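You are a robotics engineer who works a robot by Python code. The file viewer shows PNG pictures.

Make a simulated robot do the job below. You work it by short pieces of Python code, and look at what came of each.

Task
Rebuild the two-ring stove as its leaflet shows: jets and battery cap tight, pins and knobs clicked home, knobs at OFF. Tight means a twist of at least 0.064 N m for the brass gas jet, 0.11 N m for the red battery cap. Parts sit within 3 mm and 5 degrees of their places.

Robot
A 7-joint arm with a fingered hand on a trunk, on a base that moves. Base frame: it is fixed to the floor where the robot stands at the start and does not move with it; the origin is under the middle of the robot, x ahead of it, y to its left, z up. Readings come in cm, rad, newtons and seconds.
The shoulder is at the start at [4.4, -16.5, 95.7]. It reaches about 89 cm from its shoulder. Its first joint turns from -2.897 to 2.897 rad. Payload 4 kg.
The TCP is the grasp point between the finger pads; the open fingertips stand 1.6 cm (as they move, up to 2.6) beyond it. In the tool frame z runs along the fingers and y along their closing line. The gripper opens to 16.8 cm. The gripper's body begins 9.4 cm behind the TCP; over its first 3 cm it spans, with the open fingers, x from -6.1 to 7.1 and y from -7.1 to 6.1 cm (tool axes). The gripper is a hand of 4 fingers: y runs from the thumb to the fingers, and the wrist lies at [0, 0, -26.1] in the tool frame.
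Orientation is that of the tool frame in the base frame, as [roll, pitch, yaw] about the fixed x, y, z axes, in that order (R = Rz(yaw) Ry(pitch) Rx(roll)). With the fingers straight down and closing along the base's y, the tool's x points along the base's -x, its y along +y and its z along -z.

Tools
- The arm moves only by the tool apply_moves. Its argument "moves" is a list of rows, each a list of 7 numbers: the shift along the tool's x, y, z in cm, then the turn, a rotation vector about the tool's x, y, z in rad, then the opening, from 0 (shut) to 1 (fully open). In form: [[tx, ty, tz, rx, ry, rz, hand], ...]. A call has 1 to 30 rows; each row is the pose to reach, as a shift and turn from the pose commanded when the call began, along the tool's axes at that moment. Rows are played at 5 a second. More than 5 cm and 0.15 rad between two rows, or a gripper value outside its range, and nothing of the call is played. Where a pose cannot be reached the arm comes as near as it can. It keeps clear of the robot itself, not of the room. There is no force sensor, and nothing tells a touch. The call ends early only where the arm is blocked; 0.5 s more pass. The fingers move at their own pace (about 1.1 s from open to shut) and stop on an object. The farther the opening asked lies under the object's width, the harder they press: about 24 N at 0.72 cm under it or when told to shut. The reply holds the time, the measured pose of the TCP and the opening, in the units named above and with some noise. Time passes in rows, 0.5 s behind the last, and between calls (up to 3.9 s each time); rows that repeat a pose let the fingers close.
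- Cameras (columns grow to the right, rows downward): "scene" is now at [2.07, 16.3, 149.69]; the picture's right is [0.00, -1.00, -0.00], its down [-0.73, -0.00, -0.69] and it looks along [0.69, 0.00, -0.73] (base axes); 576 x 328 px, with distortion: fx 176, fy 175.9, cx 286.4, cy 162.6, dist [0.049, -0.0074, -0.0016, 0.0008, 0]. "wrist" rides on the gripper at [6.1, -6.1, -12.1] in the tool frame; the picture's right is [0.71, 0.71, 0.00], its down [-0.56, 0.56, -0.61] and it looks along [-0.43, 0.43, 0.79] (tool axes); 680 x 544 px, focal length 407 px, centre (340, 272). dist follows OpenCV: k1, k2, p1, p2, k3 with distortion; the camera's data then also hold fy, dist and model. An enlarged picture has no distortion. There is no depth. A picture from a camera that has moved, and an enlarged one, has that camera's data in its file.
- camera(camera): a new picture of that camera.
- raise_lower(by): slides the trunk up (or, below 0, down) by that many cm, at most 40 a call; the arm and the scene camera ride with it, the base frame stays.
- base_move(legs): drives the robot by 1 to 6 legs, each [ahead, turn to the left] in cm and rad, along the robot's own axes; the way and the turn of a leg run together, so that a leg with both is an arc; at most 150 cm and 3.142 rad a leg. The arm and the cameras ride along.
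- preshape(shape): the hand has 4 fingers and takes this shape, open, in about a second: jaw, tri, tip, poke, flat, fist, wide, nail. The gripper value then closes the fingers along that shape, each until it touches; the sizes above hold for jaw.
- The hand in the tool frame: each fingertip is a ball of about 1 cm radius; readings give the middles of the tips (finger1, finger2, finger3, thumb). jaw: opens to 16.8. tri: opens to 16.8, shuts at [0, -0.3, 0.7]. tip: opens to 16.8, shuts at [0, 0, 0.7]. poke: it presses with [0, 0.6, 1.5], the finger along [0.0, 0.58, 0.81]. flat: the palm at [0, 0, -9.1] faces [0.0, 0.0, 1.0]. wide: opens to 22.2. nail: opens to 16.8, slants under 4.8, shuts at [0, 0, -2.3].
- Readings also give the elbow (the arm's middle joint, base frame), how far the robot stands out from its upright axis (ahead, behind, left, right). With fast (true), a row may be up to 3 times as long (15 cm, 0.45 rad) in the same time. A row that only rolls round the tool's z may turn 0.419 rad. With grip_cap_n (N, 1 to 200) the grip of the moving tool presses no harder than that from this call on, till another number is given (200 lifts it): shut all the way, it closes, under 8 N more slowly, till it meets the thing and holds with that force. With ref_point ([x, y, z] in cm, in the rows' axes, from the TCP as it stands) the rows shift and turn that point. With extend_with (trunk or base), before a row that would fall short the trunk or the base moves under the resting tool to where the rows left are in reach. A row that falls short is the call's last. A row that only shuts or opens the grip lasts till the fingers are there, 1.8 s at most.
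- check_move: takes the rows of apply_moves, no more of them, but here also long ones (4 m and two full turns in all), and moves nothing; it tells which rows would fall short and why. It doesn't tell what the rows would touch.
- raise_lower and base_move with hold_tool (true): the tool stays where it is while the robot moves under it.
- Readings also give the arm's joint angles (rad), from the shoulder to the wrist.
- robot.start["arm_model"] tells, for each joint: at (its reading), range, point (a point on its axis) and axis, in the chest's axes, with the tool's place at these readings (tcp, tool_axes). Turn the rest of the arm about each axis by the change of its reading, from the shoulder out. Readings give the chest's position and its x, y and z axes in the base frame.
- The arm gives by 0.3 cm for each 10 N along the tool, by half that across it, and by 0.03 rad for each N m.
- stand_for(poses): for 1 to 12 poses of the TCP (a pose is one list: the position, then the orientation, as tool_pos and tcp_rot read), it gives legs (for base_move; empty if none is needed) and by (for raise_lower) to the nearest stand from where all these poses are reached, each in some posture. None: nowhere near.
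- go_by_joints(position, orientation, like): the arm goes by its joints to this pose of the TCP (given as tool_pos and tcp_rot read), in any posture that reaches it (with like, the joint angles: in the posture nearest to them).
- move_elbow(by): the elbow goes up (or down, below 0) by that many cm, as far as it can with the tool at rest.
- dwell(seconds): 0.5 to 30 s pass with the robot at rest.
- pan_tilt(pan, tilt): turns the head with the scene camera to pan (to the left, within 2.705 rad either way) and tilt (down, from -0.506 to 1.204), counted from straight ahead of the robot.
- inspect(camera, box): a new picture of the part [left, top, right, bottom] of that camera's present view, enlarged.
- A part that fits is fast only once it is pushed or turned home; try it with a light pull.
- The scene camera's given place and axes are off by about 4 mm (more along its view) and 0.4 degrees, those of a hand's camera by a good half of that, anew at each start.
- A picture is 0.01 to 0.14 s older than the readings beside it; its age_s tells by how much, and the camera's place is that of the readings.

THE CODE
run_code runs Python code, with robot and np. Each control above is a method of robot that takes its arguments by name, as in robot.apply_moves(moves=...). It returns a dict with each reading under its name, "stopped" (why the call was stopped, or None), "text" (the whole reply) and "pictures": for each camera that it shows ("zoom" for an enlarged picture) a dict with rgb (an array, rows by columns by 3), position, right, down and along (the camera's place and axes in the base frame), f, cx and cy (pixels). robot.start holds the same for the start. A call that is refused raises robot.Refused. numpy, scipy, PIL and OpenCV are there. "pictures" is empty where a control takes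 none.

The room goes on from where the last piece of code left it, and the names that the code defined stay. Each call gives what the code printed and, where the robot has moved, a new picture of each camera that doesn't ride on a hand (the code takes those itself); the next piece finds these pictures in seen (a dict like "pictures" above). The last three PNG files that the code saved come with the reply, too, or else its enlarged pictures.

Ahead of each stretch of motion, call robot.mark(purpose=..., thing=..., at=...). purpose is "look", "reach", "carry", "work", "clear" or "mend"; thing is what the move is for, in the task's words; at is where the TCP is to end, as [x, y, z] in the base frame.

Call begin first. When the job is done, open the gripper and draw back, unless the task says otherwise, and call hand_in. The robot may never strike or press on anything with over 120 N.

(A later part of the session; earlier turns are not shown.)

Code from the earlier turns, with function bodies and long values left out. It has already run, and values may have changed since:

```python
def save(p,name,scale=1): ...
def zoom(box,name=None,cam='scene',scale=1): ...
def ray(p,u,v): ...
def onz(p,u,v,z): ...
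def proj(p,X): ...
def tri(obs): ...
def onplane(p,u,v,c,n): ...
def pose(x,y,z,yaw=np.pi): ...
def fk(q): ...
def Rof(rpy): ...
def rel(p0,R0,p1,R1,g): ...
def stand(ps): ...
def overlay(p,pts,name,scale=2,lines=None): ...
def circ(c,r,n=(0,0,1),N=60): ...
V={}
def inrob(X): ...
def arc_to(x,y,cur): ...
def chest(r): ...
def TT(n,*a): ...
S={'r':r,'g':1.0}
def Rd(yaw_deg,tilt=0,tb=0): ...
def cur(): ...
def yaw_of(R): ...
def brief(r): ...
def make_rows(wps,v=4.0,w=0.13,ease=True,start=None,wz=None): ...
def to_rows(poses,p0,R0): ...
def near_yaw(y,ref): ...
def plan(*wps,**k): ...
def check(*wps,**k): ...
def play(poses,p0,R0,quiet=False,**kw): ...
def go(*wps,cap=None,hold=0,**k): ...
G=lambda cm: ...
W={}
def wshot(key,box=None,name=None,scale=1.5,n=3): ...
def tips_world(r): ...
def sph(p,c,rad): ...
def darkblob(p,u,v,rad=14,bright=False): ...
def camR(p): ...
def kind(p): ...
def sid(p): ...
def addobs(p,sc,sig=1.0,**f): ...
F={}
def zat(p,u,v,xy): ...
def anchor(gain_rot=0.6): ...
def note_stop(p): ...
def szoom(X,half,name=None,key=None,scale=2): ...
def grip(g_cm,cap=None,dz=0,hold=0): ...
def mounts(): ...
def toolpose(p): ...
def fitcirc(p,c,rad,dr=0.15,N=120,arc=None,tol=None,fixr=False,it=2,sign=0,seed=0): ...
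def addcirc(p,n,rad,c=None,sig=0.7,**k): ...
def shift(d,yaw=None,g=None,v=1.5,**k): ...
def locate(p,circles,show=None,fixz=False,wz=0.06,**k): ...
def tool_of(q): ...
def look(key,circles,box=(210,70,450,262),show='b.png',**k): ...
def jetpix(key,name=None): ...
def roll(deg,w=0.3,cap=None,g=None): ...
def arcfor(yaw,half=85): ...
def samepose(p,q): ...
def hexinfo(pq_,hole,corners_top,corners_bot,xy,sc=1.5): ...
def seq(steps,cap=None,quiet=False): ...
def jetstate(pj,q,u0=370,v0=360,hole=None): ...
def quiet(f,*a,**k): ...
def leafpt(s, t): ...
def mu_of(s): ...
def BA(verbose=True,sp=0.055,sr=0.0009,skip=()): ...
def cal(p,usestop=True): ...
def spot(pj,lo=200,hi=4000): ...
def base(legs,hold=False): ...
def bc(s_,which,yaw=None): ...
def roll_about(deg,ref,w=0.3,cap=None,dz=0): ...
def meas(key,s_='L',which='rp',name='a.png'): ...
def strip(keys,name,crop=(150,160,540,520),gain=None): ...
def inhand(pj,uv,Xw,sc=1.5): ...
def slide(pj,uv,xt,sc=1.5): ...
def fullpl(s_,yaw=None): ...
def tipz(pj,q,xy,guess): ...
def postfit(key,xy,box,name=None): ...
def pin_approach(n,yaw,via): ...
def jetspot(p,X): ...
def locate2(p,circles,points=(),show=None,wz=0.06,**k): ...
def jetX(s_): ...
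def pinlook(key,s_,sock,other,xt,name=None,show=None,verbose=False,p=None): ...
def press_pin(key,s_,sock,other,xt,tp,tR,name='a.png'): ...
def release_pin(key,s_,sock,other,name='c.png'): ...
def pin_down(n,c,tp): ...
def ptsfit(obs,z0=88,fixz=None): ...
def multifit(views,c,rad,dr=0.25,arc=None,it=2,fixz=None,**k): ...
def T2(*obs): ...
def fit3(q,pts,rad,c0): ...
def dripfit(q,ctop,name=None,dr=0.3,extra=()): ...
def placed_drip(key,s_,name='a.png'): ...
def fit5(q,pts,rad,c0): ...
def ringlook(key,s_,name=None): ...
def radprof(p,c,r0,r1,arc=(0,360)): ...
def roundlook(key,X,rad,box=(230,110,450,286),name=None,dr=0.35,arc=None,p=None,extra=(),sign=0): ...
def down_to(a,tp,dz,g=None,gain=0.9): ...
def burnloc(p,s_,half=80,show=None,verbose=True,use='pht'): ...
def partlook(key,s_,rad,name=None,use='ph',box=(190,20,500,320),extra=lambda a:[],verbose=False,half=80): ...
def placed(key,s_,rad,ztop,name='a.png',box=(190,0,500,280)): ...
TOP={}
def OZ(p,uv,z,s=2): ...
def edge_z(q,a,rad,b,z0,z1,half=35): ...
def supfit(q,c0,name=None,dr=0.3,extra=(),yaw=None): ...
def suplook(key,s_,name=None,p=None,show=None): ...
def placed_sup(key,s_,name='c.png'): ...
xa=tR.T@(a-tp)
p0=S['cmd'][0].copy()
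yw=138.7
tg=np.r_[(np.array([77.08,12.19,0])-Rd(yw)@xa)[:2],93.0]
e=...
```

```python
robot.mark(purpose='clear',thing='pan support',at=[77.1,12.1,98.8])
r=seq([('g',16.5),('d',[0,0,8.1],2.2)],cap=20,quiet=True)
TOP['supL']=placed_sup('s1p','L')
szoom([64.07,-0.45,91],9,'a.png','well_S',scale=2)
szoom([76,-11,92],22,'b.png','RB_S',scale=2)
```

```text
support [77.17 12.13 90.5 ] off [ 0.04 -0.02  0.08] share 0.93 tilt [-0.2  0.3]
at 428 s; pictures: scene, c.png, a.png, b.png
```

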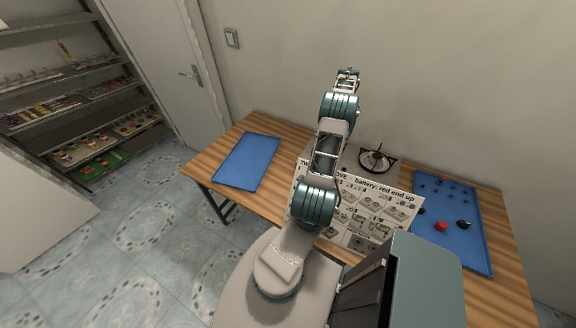

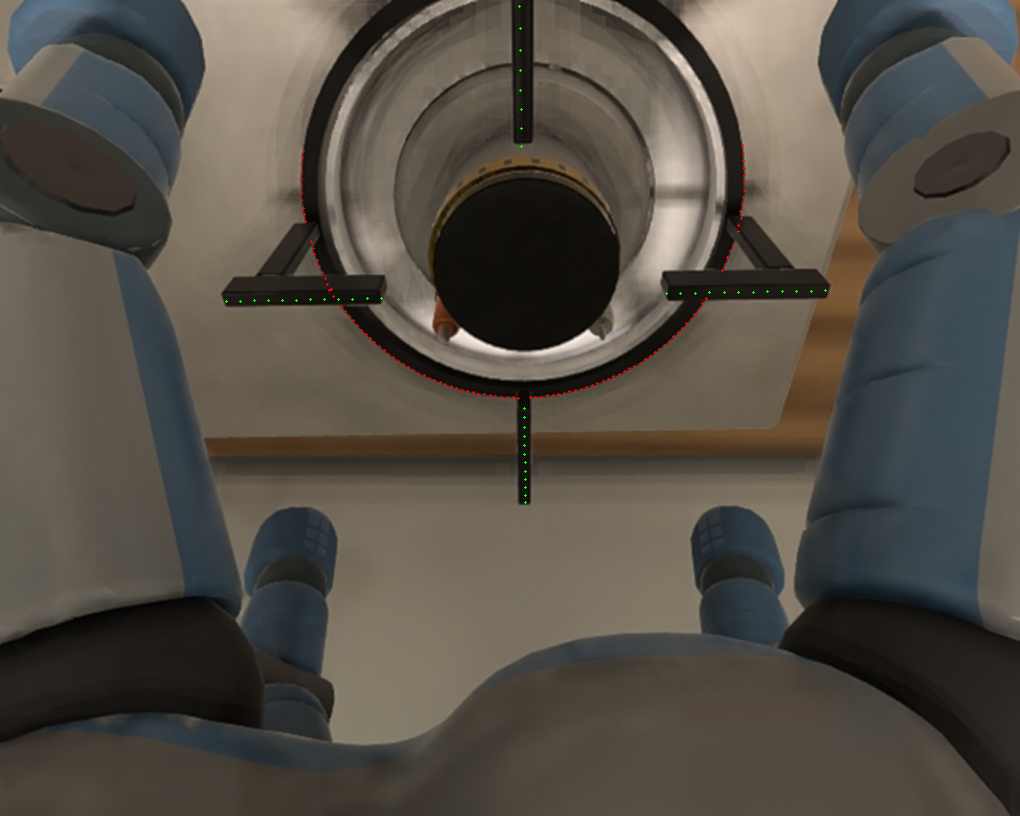

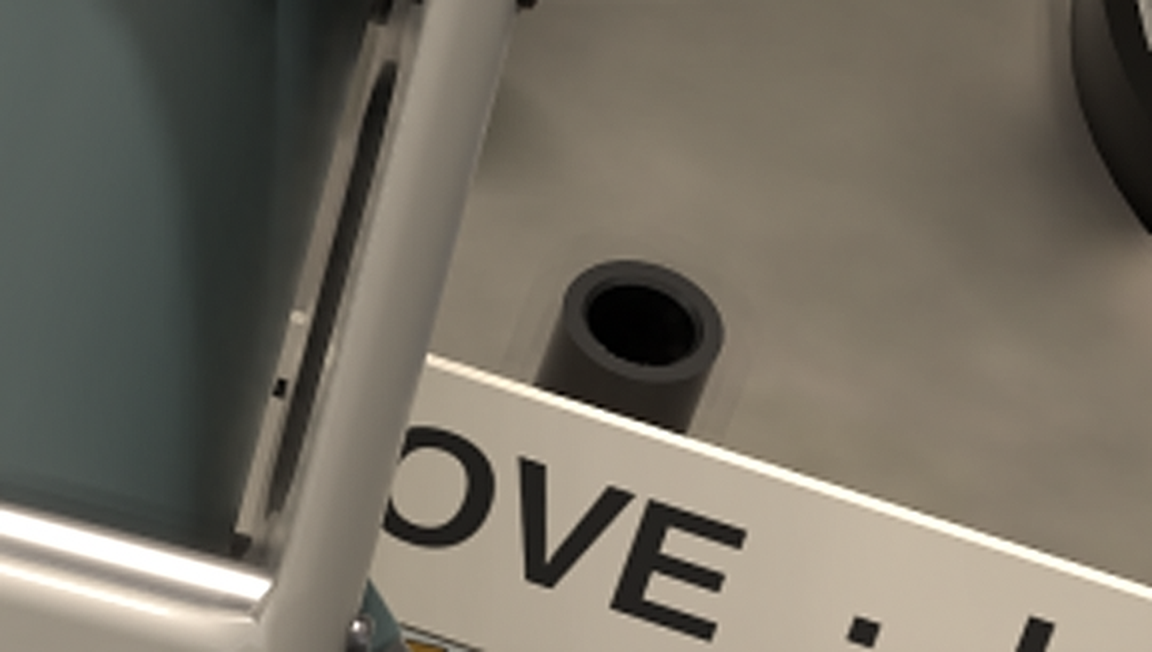

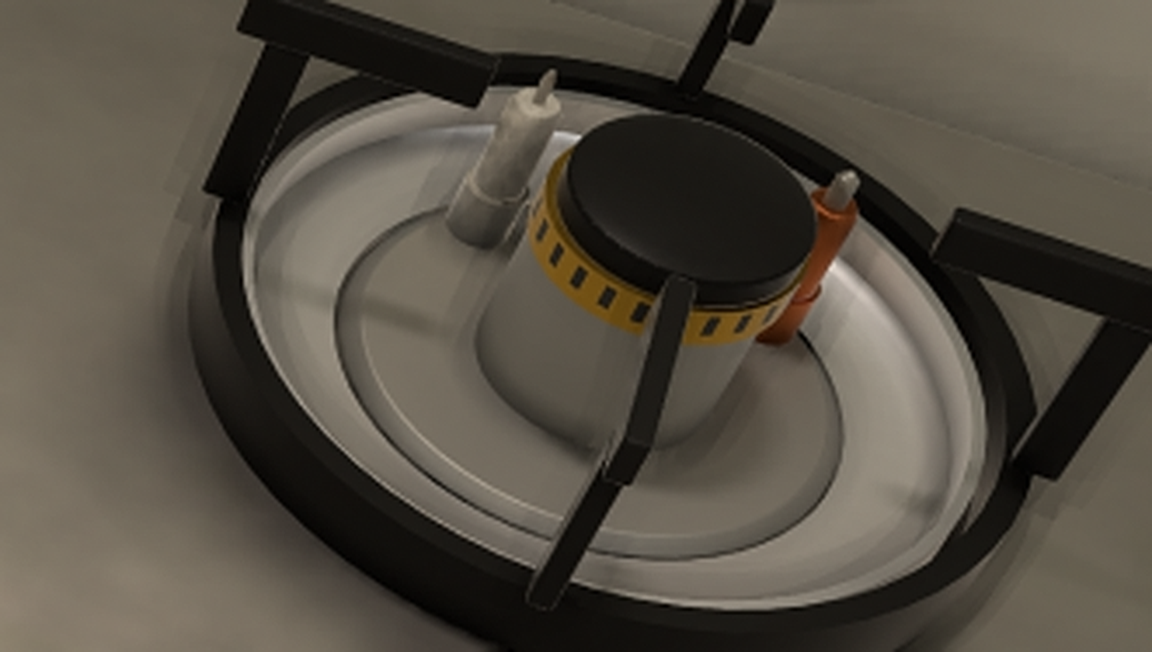

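```python
print(radprof(V['well_S'],F['well'],0.4,1.8))
for rad in (0.82,1.2):
    c,rr,sh,pts=fitcirc(cal(V['well_S']),F['well'],rad,dr=0.15);print(c,rr,sh)
p=zoom([335,205,400,242],'a.png',scale=2)
p=zoom([295,205,360,242],'b.png',scale=2)
p=zoom([325,222,385,256],'c.png',scale=2)
```

```text
[(np.float64(0.62), np.float64(4.3)), (np.float64(0.76), np.float64(5.8)), (np.float64(1.04), np.float64(8.1)), (np.float64(1.22), np.float64(6.4))]
[64.06 -0.56 92.35] 0.8576055699402989 1.0583333333333333
[64.05 -0.56 92.35] 1.1455563567171656 0.9666666666666667
at 428 s; pictures: a.png, b.png, c.png
```

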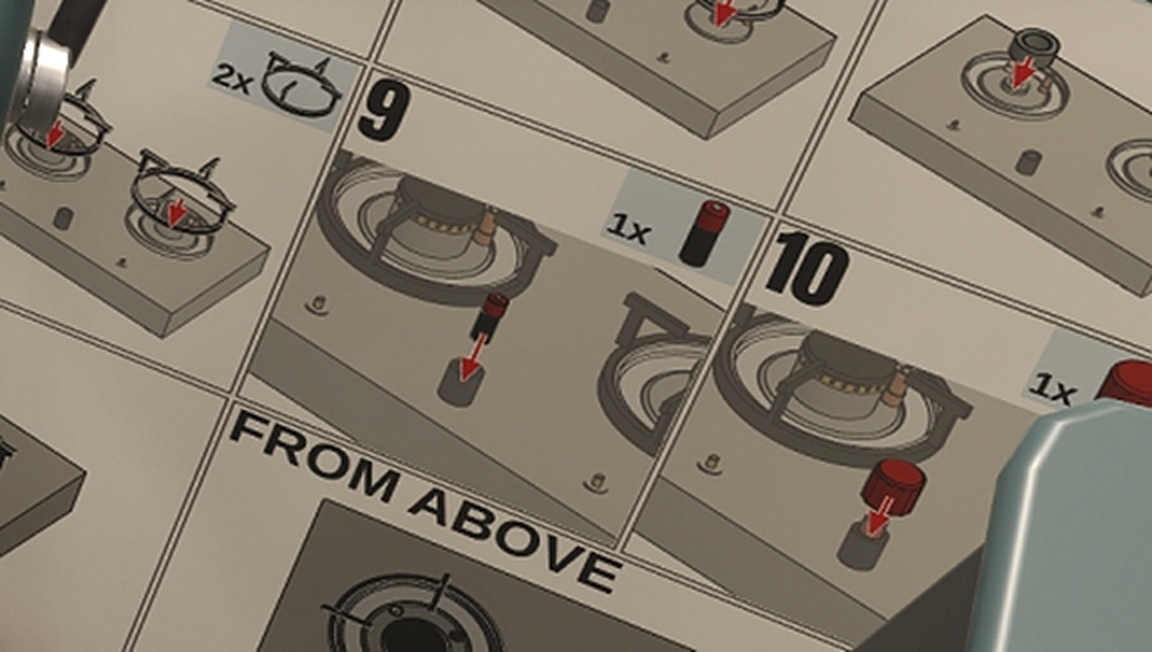

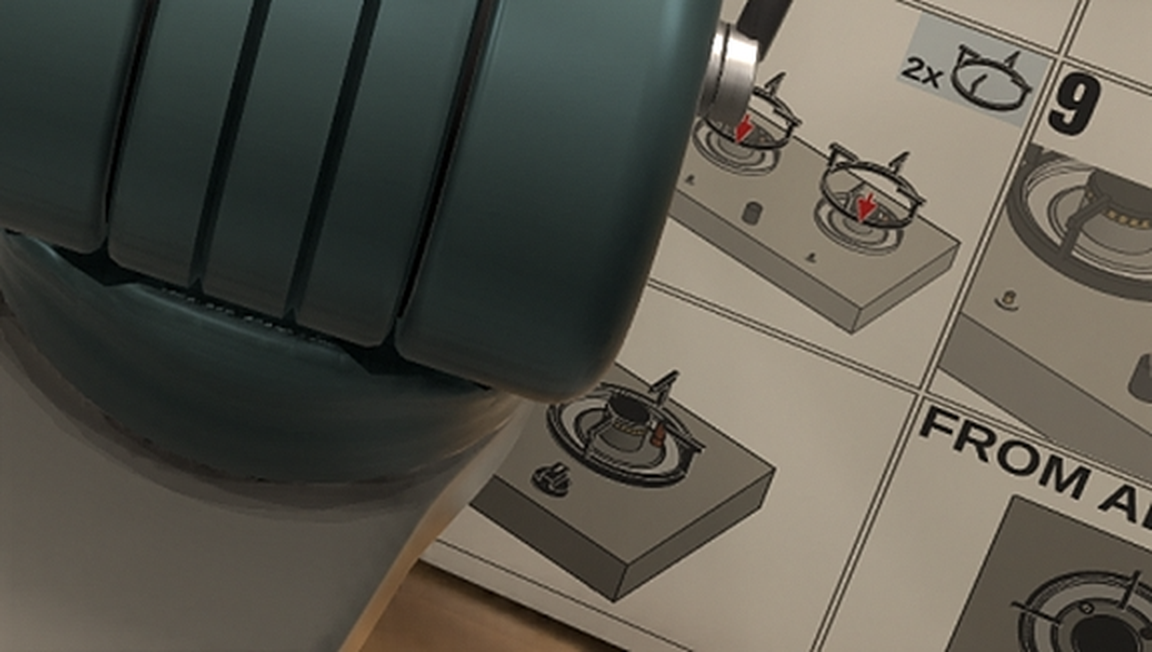

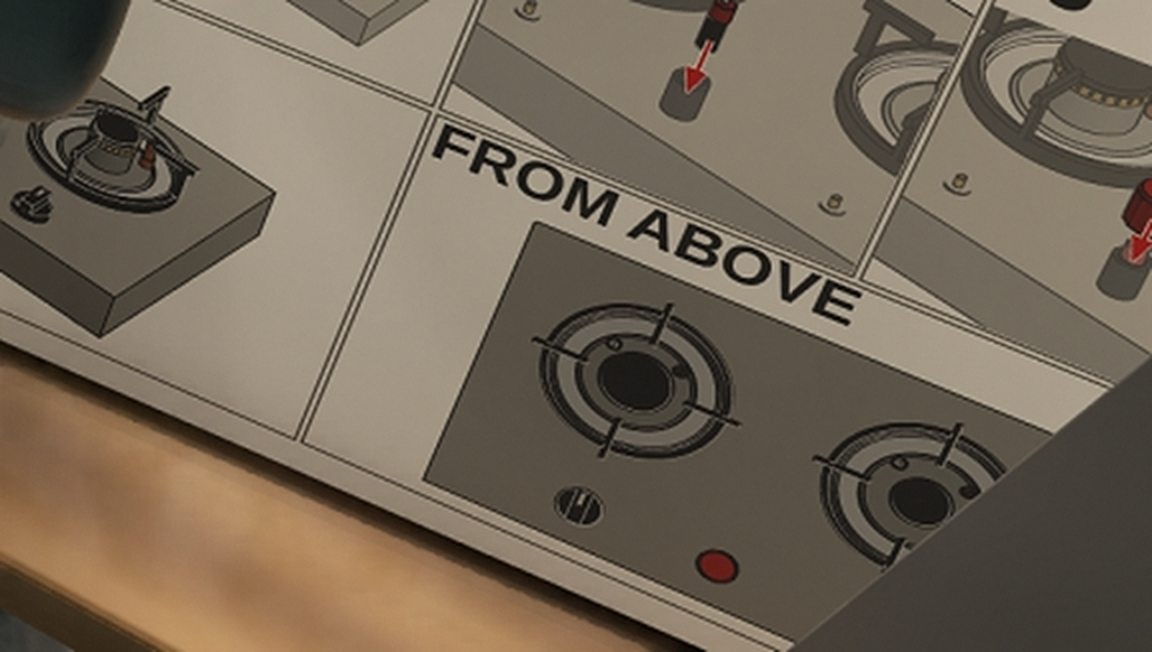

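```python
bt=F['bat'].copy()
robot.mark(purpose='reach',thing='battery',at=[float(bt[0]),float(bt[1]),85.8])
r=go(([77.6,10.5,99.8],146,G(9)),([78.5,8,99.8],153,G(3.4)))
cx,cy,h=chest(S['r']);l1=arc_to(16.3,-39.3,(cx,cy,h));print(l1,np.degrees(h+l1[1]))
```

```text
t 429.0 tcp [78.39, 7.98, 99.72] rot [-3.141, 0.002, 2.67] yaw 153.0 w 10.88 stopped None
  q [1.74, -0.29, 0.731, 1.033, 0.007, 1.377, -0.937] chest [13.78, -4.0, 110.57] shoulder [29.97 -0.04] elbow [49.63, 3.06, 127.78]
  tips [[6.54, -0.05, 0.69], [0.0, 6.37, 0.74], [-6.22, 0.02, 0.71], [0.03, -6.41, 0.68]]
[-35.39341880393459, 0.04929936641067023] 95.49563262910625
at 429 s; pictures: scene
```

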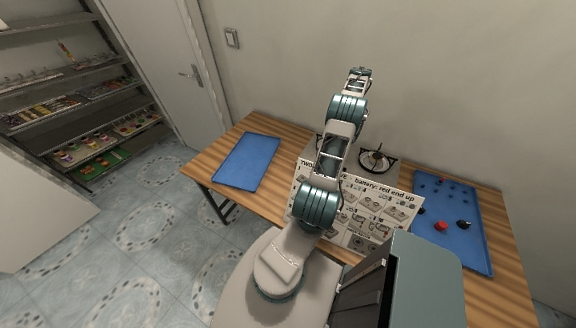

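```python
r=base([l1,[0,np.radians(-15)]])
r=base([[0,np.radians(49)-chest(S['r'])[2]]],hold=True)
cx,cy,h=chest(S['r']);J=np.array([cx+6*np.cos(h),cy+6*np.sin(h)]);print(J,np.linalg.norm(bt[:2]-J),np.linalg.norm(J-[43.3,-28.3]))
wp=[([88,-41.7,95],140,G(3.4)),([bt[0]-0.1,bt[1],90.3],139,G(3.4))]
check(*wp,([bt[0],bt[1],85.8],139,G(3.4)))
```

```text
t 433.2 tcp [82.07, -40.71, 99.61] rot [-3.139, 0.003, 2.452] yaw 140.5 w 3.44 stopped None
  q [1.74, -0.29, 0.73, 1.035, 0.01, 1.375, -0.939] chest [16.28, -38.86, 110.71] shoulder [ 32.94 -38.43] elbow [53.39, -39.53, 127.94]
  tips [[2.52, -0.02, 0.75], [0.0, 2.65, 0.74], [-2.67, -0.04, 0.75], [-0.08, -2.59, 0.6]]
  base [16.28, -38.86, 1.403] heading 80.4
t 438.5 tcp [81.96, -41.09, 99.67] rot [-3.139, 0.003, 2.452] yaw 140.5 w 3.44 stopped None
  q [1.375, -0.562, 0.646, 1.175, 0.01, 1.321, -0.853] chest [16.27, -38.88, 110.72] shoulder [ 34.59 -42.65] elbow [53.15, -42.16, 129.36]
  tips [[2.52, -0.02, 0.75], [0.0, 2.65, 0.74], [-2.67, -0.04, 0.75], [-0.08, -2.59, 0.6]]
  base [16.27, -38.88, 0.852] heading 48.8
[ 20.22 -34.37] 70.73786517563357 23.862061567565544
6 every row is in reach
fingertips at the last pose, as now bent (base frame): [[88.6, -40.0, 85.1], [92.3, -39.7, 85.1], [92.6, -43.5, 85.1], [88.8, -43.7, 85.2]]
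at 439 s; pictures: scene
```

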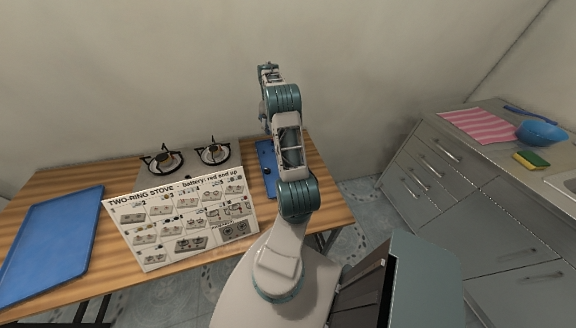

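```python
r=go(*wp)
p=wshot('bta',(275,130,405,234),'a.png',n=2);note_stop(p);q=cal(p);print(tool_of(q)[0])
print(radprof(p,bt,0.1,1.2))
```

```text
t 440.0 tcp [90.47, -41.77, 90.21] rot [-3.141, -0.002, 2.428] yaw 139.1 w 3.44 stopped None
  q [1.114, -0.201, 1.166, 0.576, -0.007, 1.403, -0.909] chest [16.26, -38.89, 110.72] shoulder [ 36.24 -38.65] elbow [61.63, -40.08, 117.67]
  tips [[2.52, -0.02, 0.75], [0.0, 2.65, 0.74], [-2.67, -0.04, 0.75], [-0.08, -2.59, 0.6]]
[ 90.48 -41.84  90.28]
[(np.float64(0.22), np.float64(16.5)), (np.float64(0.3), np.float64(18.0)), (np.float64(0.6), np.float64(12.3)), (np.float64(0.76), np.float64(6.0))]
at 440 s; pictures: scene, a.png
```

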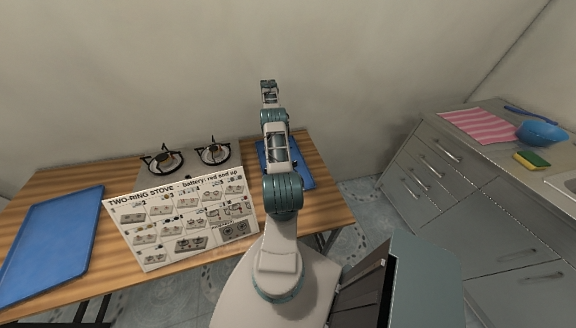

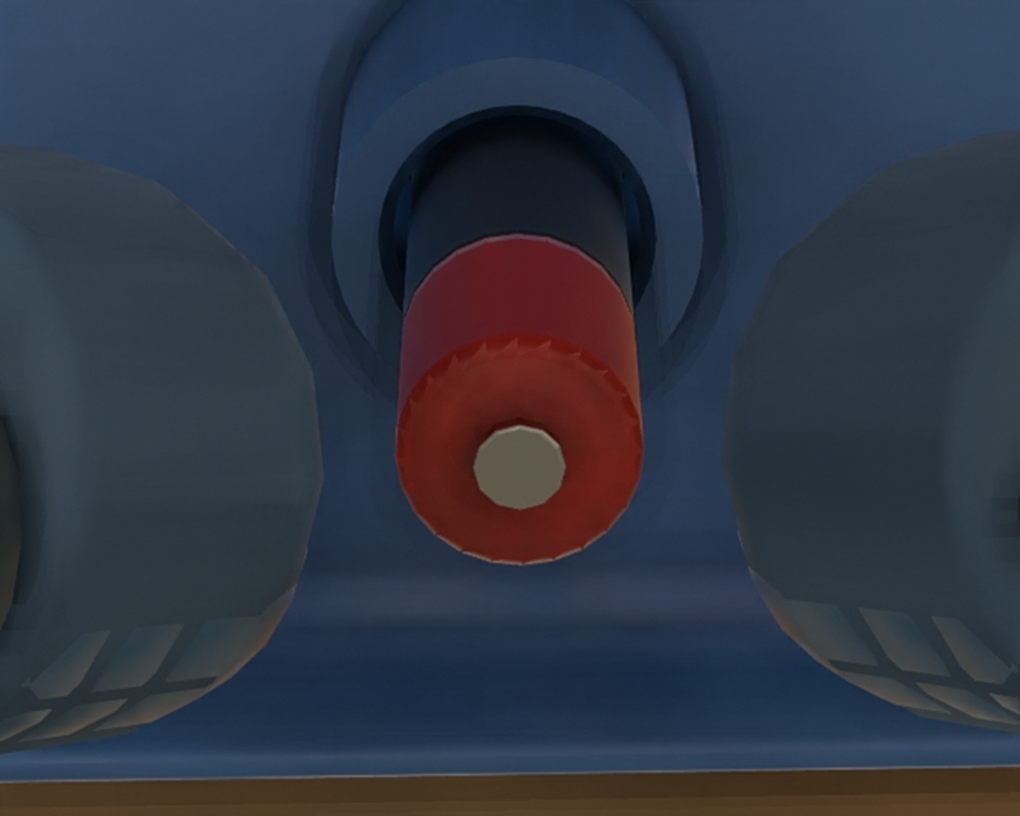

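```python
c,rr,sh,pts=fitcirc(q,bt,0.26,dr=0.12);print(c,rr,sh);tp,tR=tool_of(q)
c2,r2,sh,pts2=fitcirc(q,c-[0,0,0.15],0.7,dr=0.12,arc=(-80,90));print(c2,r2,sh)
c3,r3,sh,pts3=fitcirc(q,np.r_[c[:2],82.7],0.95,dr=0.2,arc=(100,270));print('holder',c3,r3,sh)
down_to(c,tp,0.0,gain=0.8)
p=wshot('btb',(280,180,400,276),n=2);note_stop(p);q=cal(p);tp,tR=tool_of(q)
c,rr,sh,pts=fitcirc(q,c,0.26,dr=0.2);print(c,rr,sh,c-tp);overlay(q,[pts],'a.png',1.5)
```

```text
[ 90.56 -41.84  85.87] 0.2577074489244373 1.0
[ 90.56 -41.84  85.72] 0.7031802876213791 1.05
holder [ 90.55 -41.85  82.7 ] 0.8944087155150667 1.0
t 441.7 tcp [90.47, -41.75, 85.76] rot [-3.141, 0.0, 2.428] yaw 139.1 w 3.44 stopped None
  q [1.122, -0.215, 1.22, 0.628, -0.002, 1.295, -0.911] chest [16.27, -38.87, 110.72] shoulder [ 36.21 -38.76] elbow [61.96, -40.04, 116.28]
  tips [[2.52, -0.02, 0.75], [0.0, 2.65, 0.74], [-2.67, -0.04, 0.75], [-0.08, -2.59, 0.6]]
[ 90.53 -41.73  85.87] 0.25777929376373665 1.0 [0.03 0.   0.03]
at 442 s; pictures: scene, a.png
```

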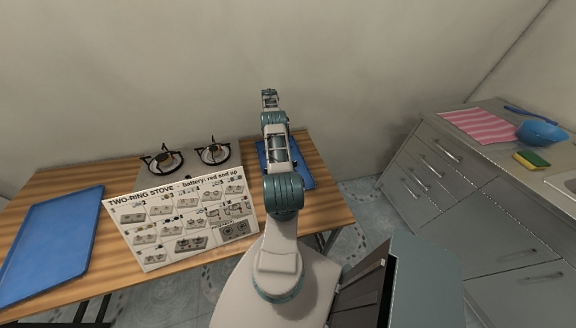

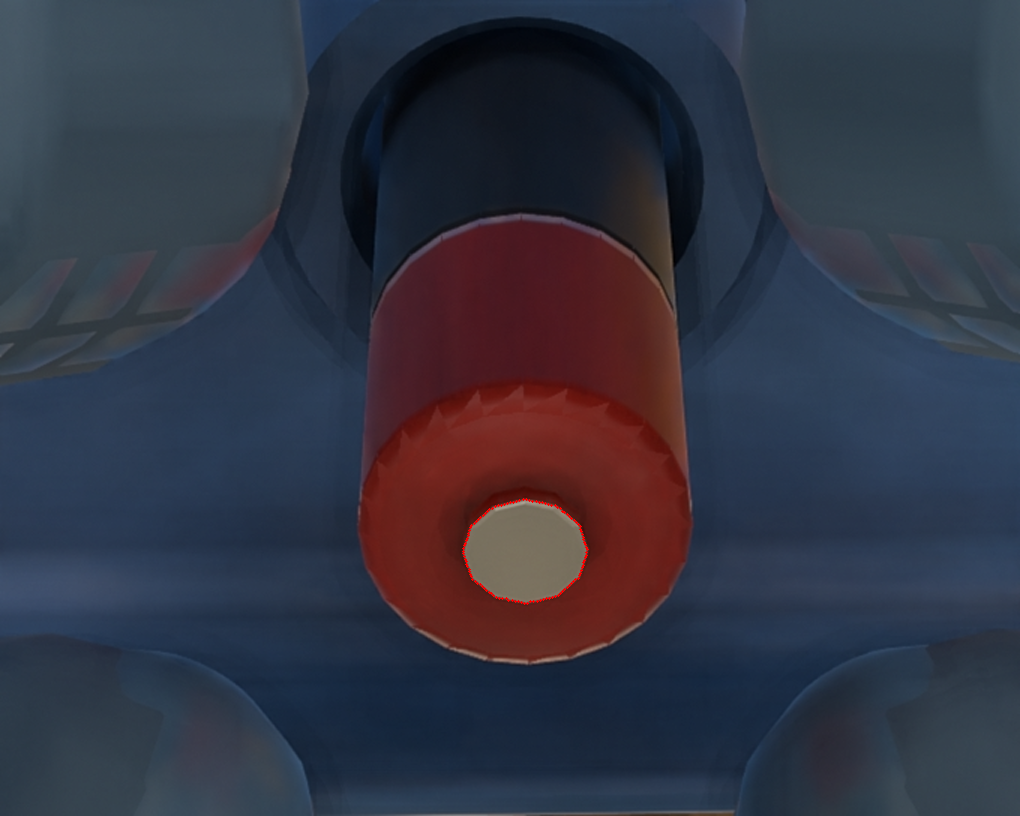

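```python
c_before=c.copy()
r=seq([('g',0),('h',1)],cap=7)
p=wshot('btc',(280,180,400,276),n=2);note_stop(p);q=cal(p);tp,tR=tool_of(q)
c,rr,sh,pts=fitcirc(q,c,0.258,dr=0.25,fixr=True);print(c,rr,sh,c-tp,'moved',c-c_before);overlay(q,[pts],'a.png',1.5)
xa=tR.T@(c-tp);print(xa)
```

```text
t 443.4 tcp [90.48, -41.76, 85.71] rot [-3.141, 0.0, 2.428] yaw 139.1 w 0.77 stopped None
  q [1.122, -0.213, 1.222, 0.627, -0.002, 1.295, -0.911] chest [16.27, -38.87, 110.72] shoulder [ 36.21 -38.76] elbow [62.05, -40.02, 116.02]
  tips [[1.44, -0.1, 0.7], [0.0, 1.52, 0.61], [-1.37, 0.02, 0.72], [0.0, -1.27, 0.67]]
[ 90.58 -41.71  85.87] 0.258673540144876 1.0 [0.07 0.03 0.08] moved [0.05 0.02 0.  ]
[-0.03  0.07 -0.08]
at 443 s; pictures: scene, a.png
```

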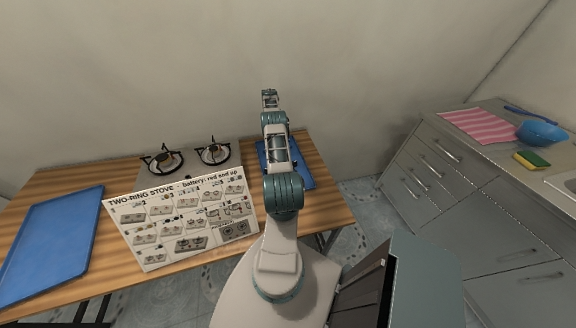

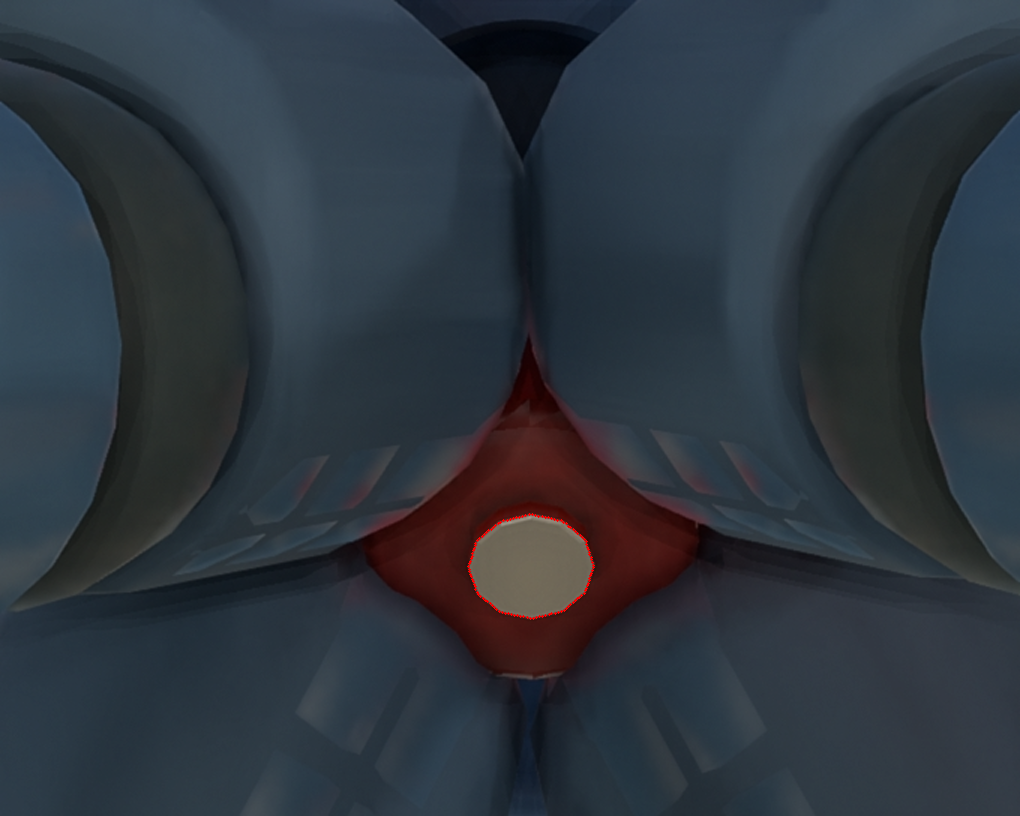

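```python
WL=np.array([64.06,-0.45,92.35])
robot.mark(purpose='carry',thing='battery',at=[64.06,-0.45,94.0])
p0=S['cmd'][0].copy();yw=200;tg=np.r_[(WL-Rd(yw)@xa)[:2],98.7]
r=seq([('d',[0,0,0.8],0.8),('d',[0,0,1.8],0.9)],cap=12,quiet=True)
r=go((p0+[-1.2,0.4,6],141,0),([79,-31,100],165,0),([68,-17,101],188,0),([64.4,-4,100.5],199,0),(tg+[0,-0.2,0.9],yw,0),(tg,yw,0),v=3.6,cap=12)
p=wshot('btd',(280,110,400,206),'a.png',n=2);note_stop(p)
pn=wshot('btd_n',(280,180,400,276),n=2);q=cal(pn);tp,tR=tool_of(q)
c,rr,sh,pts=fitcirc(q,tp+tR@xa,0.258,dr=0.2,fixr=True);print(tR.T@(c-tp),rr,sh,tp)
szoom([64.06,-0.45,95],9,'b.png','well_bt',scale=2)
```

```text
t 448.4 tcp [63.89, -0.78, 98.89] rot [3.136, -0.004, -2.799] yaw 199.6 w 0.79 stopped None
  q [1.0, -1.068, 0.562, 1.346, -0.012, 1.236, -0.983] chest [16.35, -38.83, 110.59] shoulder [ 36.71 -36.74] elbow [47.02, -23.14, 131.28]
  tips [[1.28, 0.0, 0.77], [-0.03, 1.42, 0.63], [-1.37, 0.02, 0.72], [-0.01, -1.34, 0.61]]
[-0.08  0.1  -0.08] 0.25919655586957696 1.0 [63.88 -0.76 98.91]
at 448 s; pictures: scene, a.png, b.png
```

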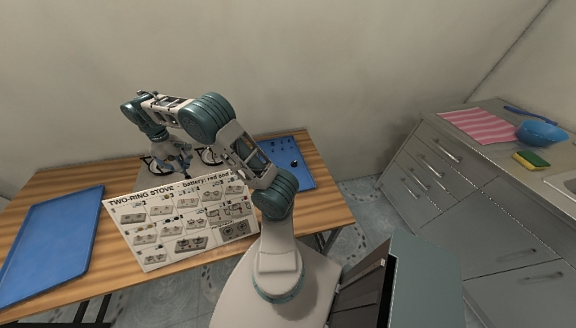

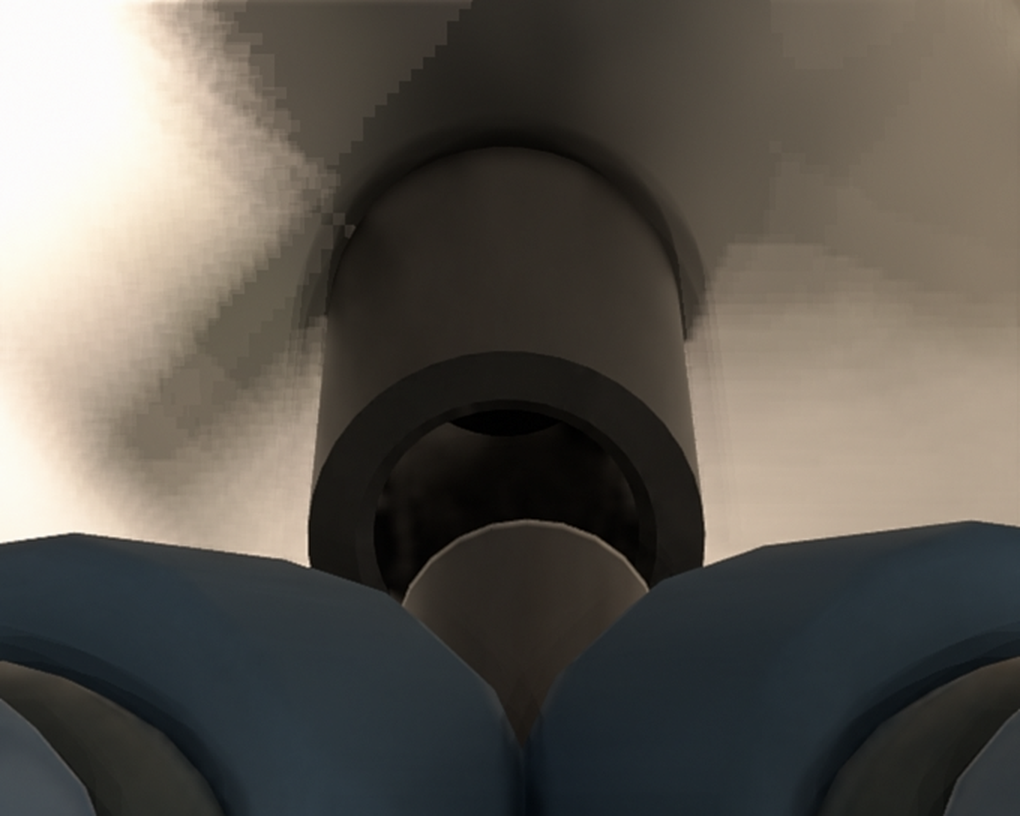

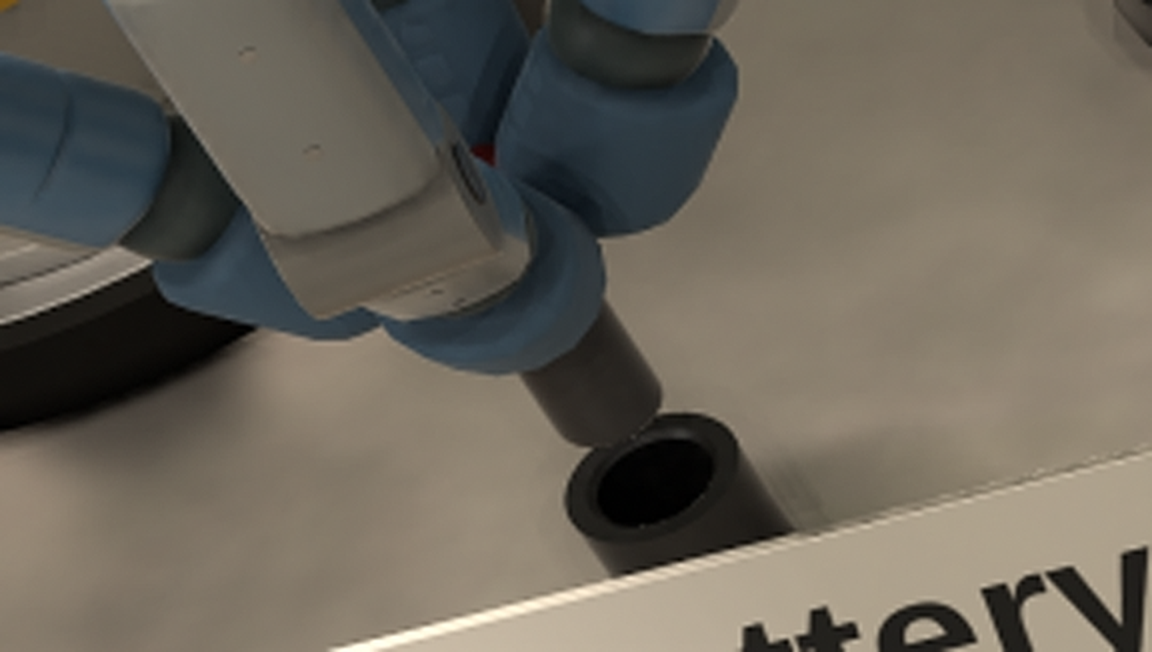

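```python
xa=np.array([-0.08,0.1,-0.08])
def welllook(key,p=None,name='a.png',box=(280,110,400,206),foot=True):
    if p is None: p=wshot(key,box,n=2);note_stop(p)
    q=cal(p,usestop=False);tp,tR=tool_of(q);b=S['yaw']+45
    c,rr,sh,pts=fitcirc(q,WL,1.15,dr=0.3,arc=(b-90,b+90),fixr=True);print('well',c.round(2),'r %.3f share %.2f'%(rr,sh),'tool',tp.round(2),'act-cmd',(tp-S['cmd'][0]).round(2))
    ci,ri,shi,pi_=fitcirc(q,c,0.85,dr=0.07,arc=(b-80,b+80));print('  chamfer',ci.round(2),round(ri,3),shi)
    L=[pts,pi_];e=None
    if foot:
        f0=tp+tR@(xa+[0,0,4.92]);f,rf,shf,pf=fitcirc(q,f0,0.69,dr=0.25,arc=(b-55,b+55),fixr=True);L.append(pf)
        e=f-c;print('  foot',f.round(2),'r %.3f share %.2f'%(rf,shf),'foot-plumb',(f-f0).round(2),'foot-well',e.round(2))
    overlay(q,L,name,1.5);return e,c,tp,tR
e,c,tp,tR=welllook('btd',W['btd'])
qs=cal(V['well_bt'])
cw,rw,sh,pts=fitcirc(qs,WL,1.15,dr=0.25,fixr=True);print('scene well',cw,rw,sh)
fs,rf,sh,pf=fitcirc(qs,cw+e,0.69,dr=0.25,arc=(150,290),fixr=True);print('scene foot',fs,rf,sh,fs-cw)
overlay(qs,[pts,pf,circ(cw+e,0.69)],'b.png',2)
```

```text
well [64.07 -0.49 92.35] r 1.146 share 0.99 tool [63.88 -0.76 98.91] act-cmd [-0.17 -0.24  0.21]
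  chamfer [64.07 -0.49 92.35] 0.867 0.975
  foot [63.87 -0.65 94.07] r 0.695 share 1.00 foot-plumb [-0.02 -0.02  0.  ] foot-well [-0.2  -0.16  1.72]
scene well [63.98 -0.47 92.35] 1.1465411364991636 0.8916666666666667
scene foot [63.82 -0.62 94.07] 0.6714557701602425 0.9416666666666667 [-0.16 -0.15  1.72]
at 448 s; pictures: a.png, b.png
```

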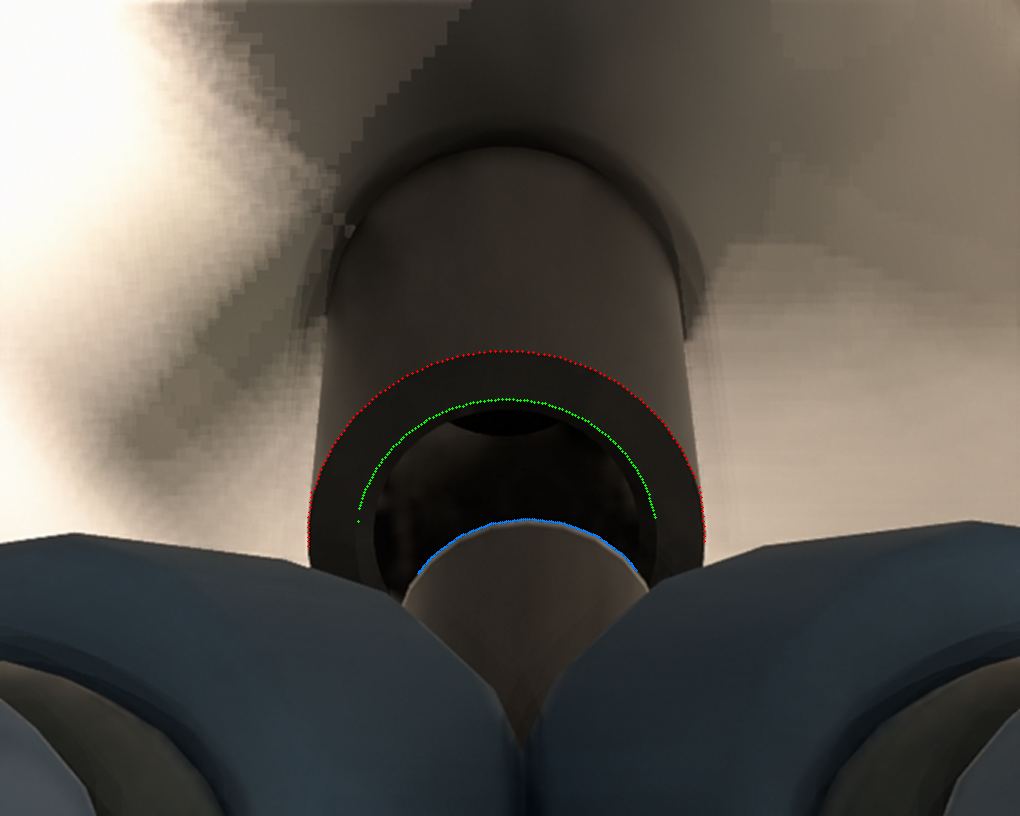

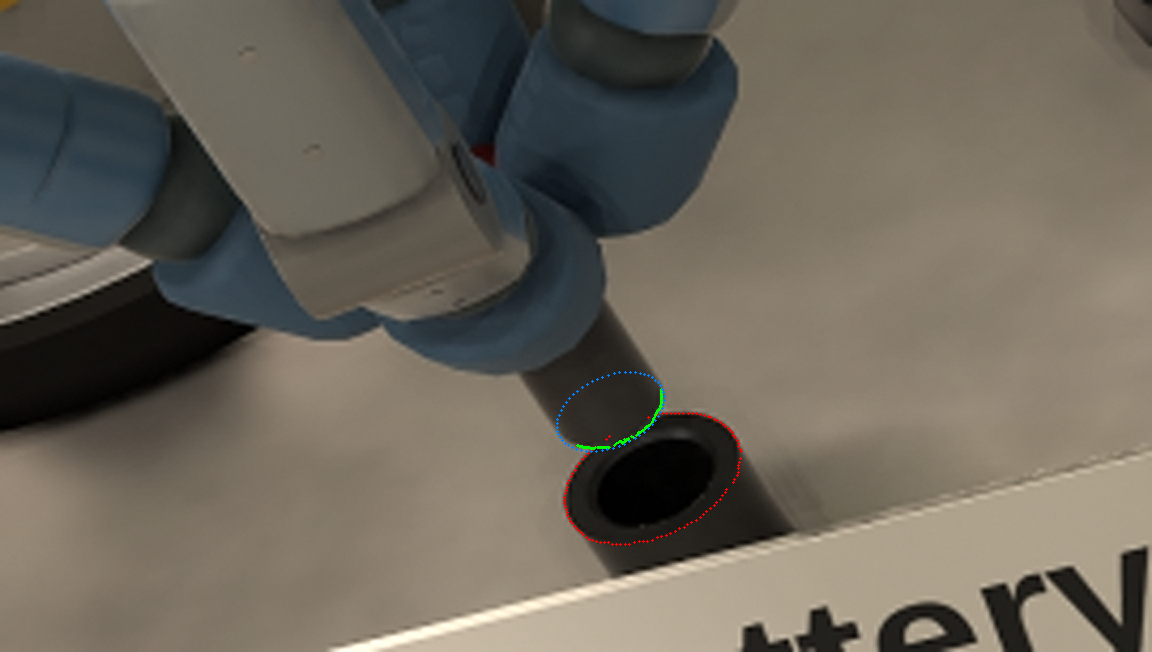

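```python
q=cal(W['btd'],usestop=False)
def zhit(q,uv,xy,s=1.5):
    o,d=ray(q,(uv[0]+.5)/s-.5,(uv[1]+.5)/s-.5);t=((np.array(xy)-o[:2])@d[:2])/(d[:2]@d[:2]);return (o+d*t)
u=np.array([np.cos(np.radians(65)),np.sin(np.radians(65))])
print('bore floor',zhit(q,(505,435),c[:2]+0.77*u),'well foot',zhit(q,(505,146),c[:2]-1.15*u))
r=seq([('d',[-e[0]*0.8,-e[1]*0.8,-0.5],0.6),('d',[0,0,0.45-e[2]+0.5],0.5)],cap=12,quiet=True)
e,c,tp,tR=welllook('bte')
```

```text
bore floor [64.4   0.21 88.98] well foot [63.56 -1.52 88.99]
well [64.07 -0.38 92.35] r 1.149 share 0.90 tool [64.05 -0.46 97.63] act-cmd [-0.16 -0.07  0.2 ]
  chamfer [64.07 -0.38 92.35] 0.869 0.9833333333333333
  foot [64.04 -0.35 92.79] r 0.695 share 1.00 foot-plumb [-0.02 -0.02  0.  ] foot-well [-0.02  0.03  0.44]
at 449 s; pictures: scene, a.png
```

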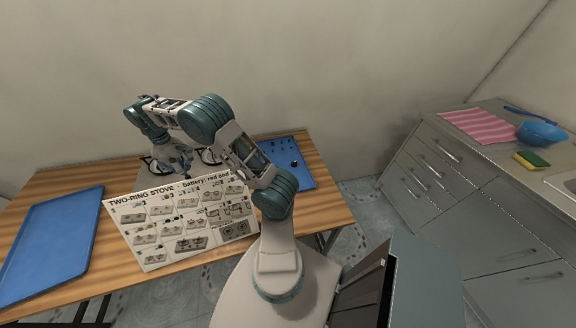

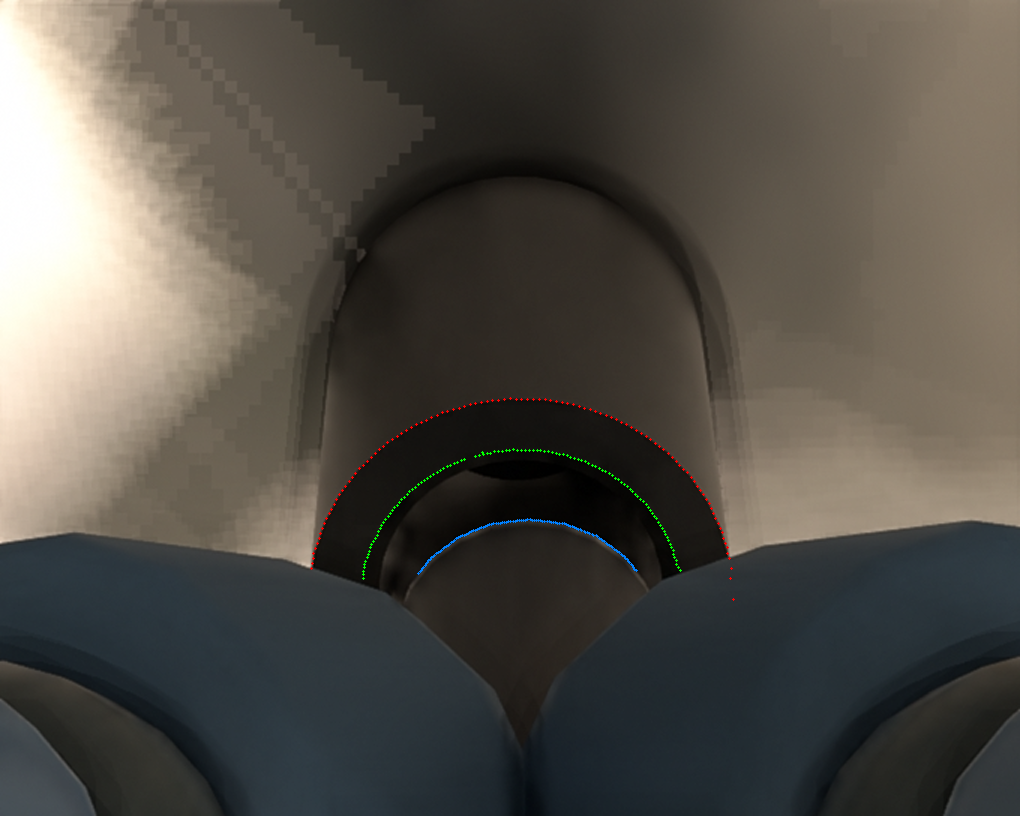

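```python
r=seq([('d',[0.01,-0.02,-1.0],0.35),('d',[0,0,-2.8],0.6)],cap=12)
pn=wshot('btf_n',(280,180,400,276),n=2);note_stop(pn);q=cal(pn);tp,tR=tool_of(q)
c,rr,sh,pts=fitcirc(q,tp+tR@xa,0.258,dr=0.25,fixr=True);print(tR.T@(c-tp),rr,sh,tp,tp-S['cmd'][0],c)
overlay(q,[pts],'a.png',1.5)
szoom([64.06,-0.45,93],9,'b.png','well_bt2',scale=2)
```

```text
t 451.4 tcp [64.1, -0.46, 93.57] rot [3.138, -0.003, -2.798] yaw 199.7 w 0.79 stopped None
  q [1.007, -1.077, 0.641, 1.4, -0.009, 1.103, -0.984] chest [16.34, -38.83, 110.6] shoulder [ 36.69 -36.86] elbow [47.91, -22.23, 129.24]
  tips [[1.28, 0.0, 0.77], [-0.03, 1.42, 0.63], [-1.37, 0.02, 0.72], [-0.01, -1.34, 0.61]]
[-0.07  0.1  -0.08] 0.2585039599381669 1.0 [64.05 -0.48 93.75] [-0.17 -0.07  0.12] [64.08 -0.36 93.83]
at 451 s; pictures: scene, a.png, b.png
```

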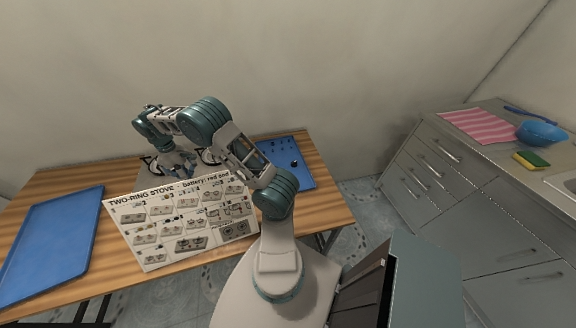

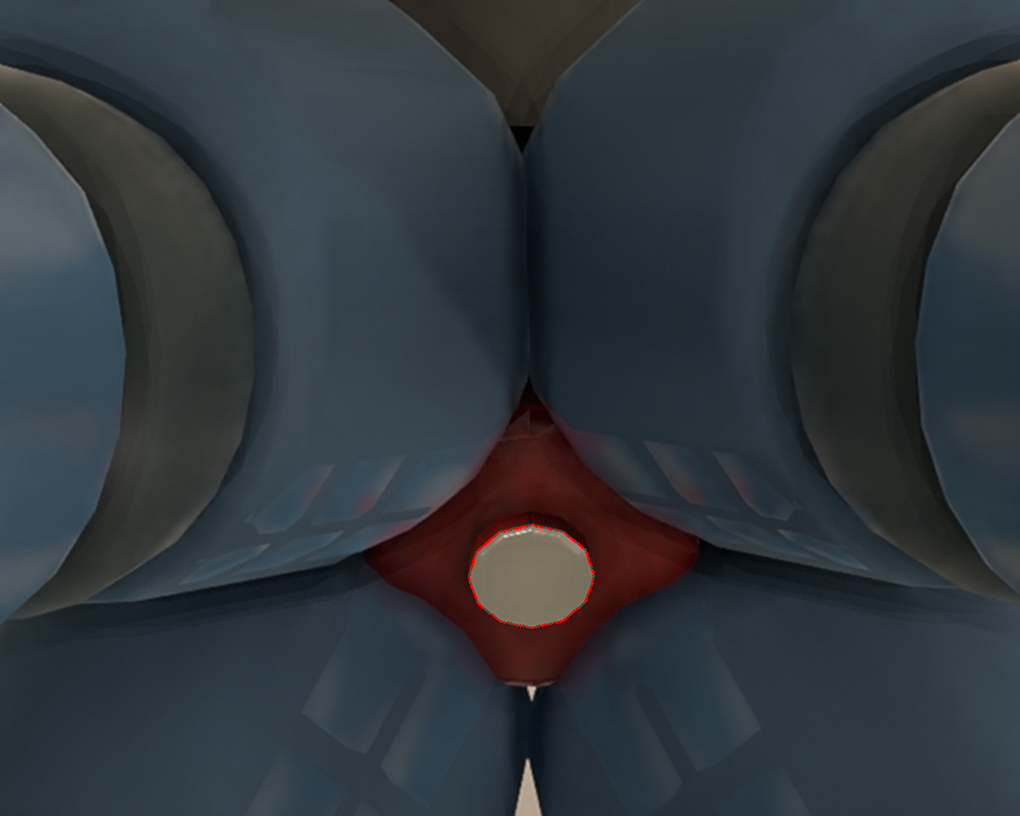

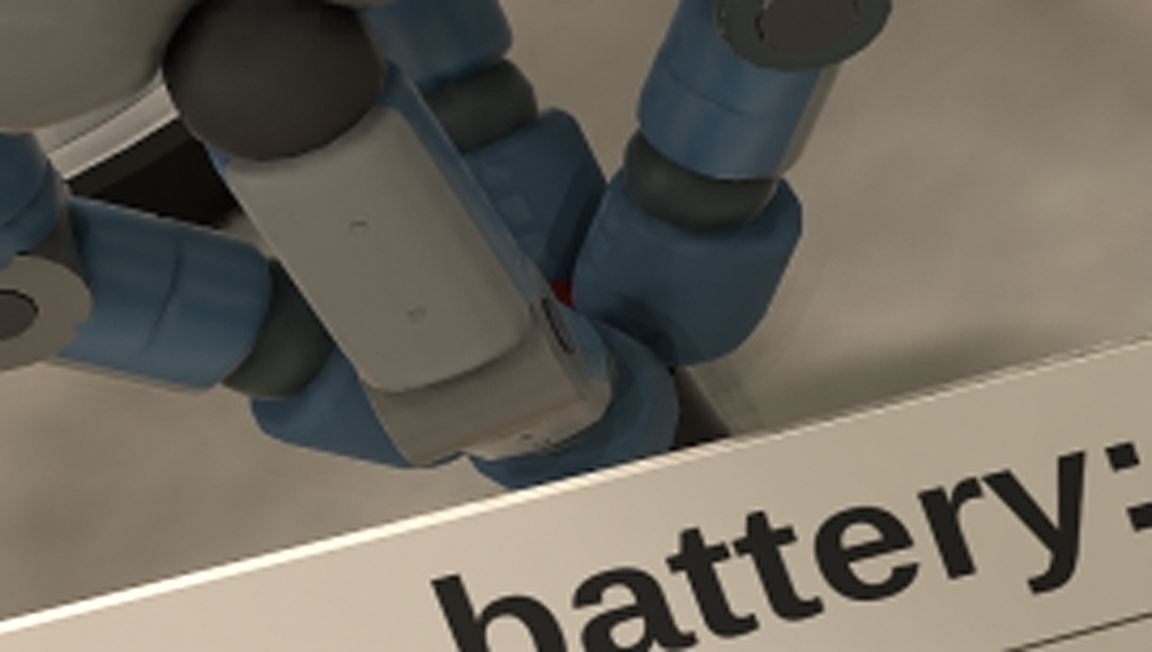

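```python
robot.mark(purpose='clear',thing='battery',at=[64.06,-0.45,98.3])
r=seq([('g',5.0),('d',[0,0,4.6],1.6)],cap=12)
p=wshot('btp',(280,115,400,211),n=2);note_stop(p);q=cal(p,usestop=False);tp,tR=tool_of(q);b=S['yaw']+45
cw,rr,sh,pts=fitcirc(q,WL,1.15,dr=0.3,arc=(b-100,b+100),fixr=True);print(cw,rr,sh)
cn,rn,sh,pn=fitcirc(q,cw+[0,0,1.55],0.258,dr=0.3,fixr=True);print(cn,rn,sh,'nub on axis at',zhit(q,(proj(q,cn)[0]+.5)*1.5-.5,cw[:2]))
overlay(q,[pts,pn],'a.png',1.5)
szoom([64.06,-0.45,93],9,'b.png','well_bt3',scale=2)
szoom([65.2,-43.4,83],9,'c.png','red_T',scale=2)
```

```text
t 453.4 tcp [64.08, -0.44, 98.4] rot [3.136, -0.001, -2.797] yaw 199.7 w 4.94 stopped None
  q [0.979, -1.042, 0.564, 1.36, -0.014, 1.216, -0.988] chest [16.35, -38.83, 110.59] shoulder [ 36.76 -36.4 ] elbow [47.23, -22.95, 130.89]
  tips [[3.33, -0.03, 0.66], [0.0, 3.47, 0.68], [-3.47, 0.0, 0.67], [-0.06, -3.36, 0.73]]
[64.02 -0.35 92.35] 1.1487969292738889 1.0
[64.04 -0.24 93.9 ] 0.2587133231382159 0.9916666666666667 nub on axis at [64.   -0.34 94.1 ]
at 453 s; pictures: scene, a.png, b.png, c.png
```

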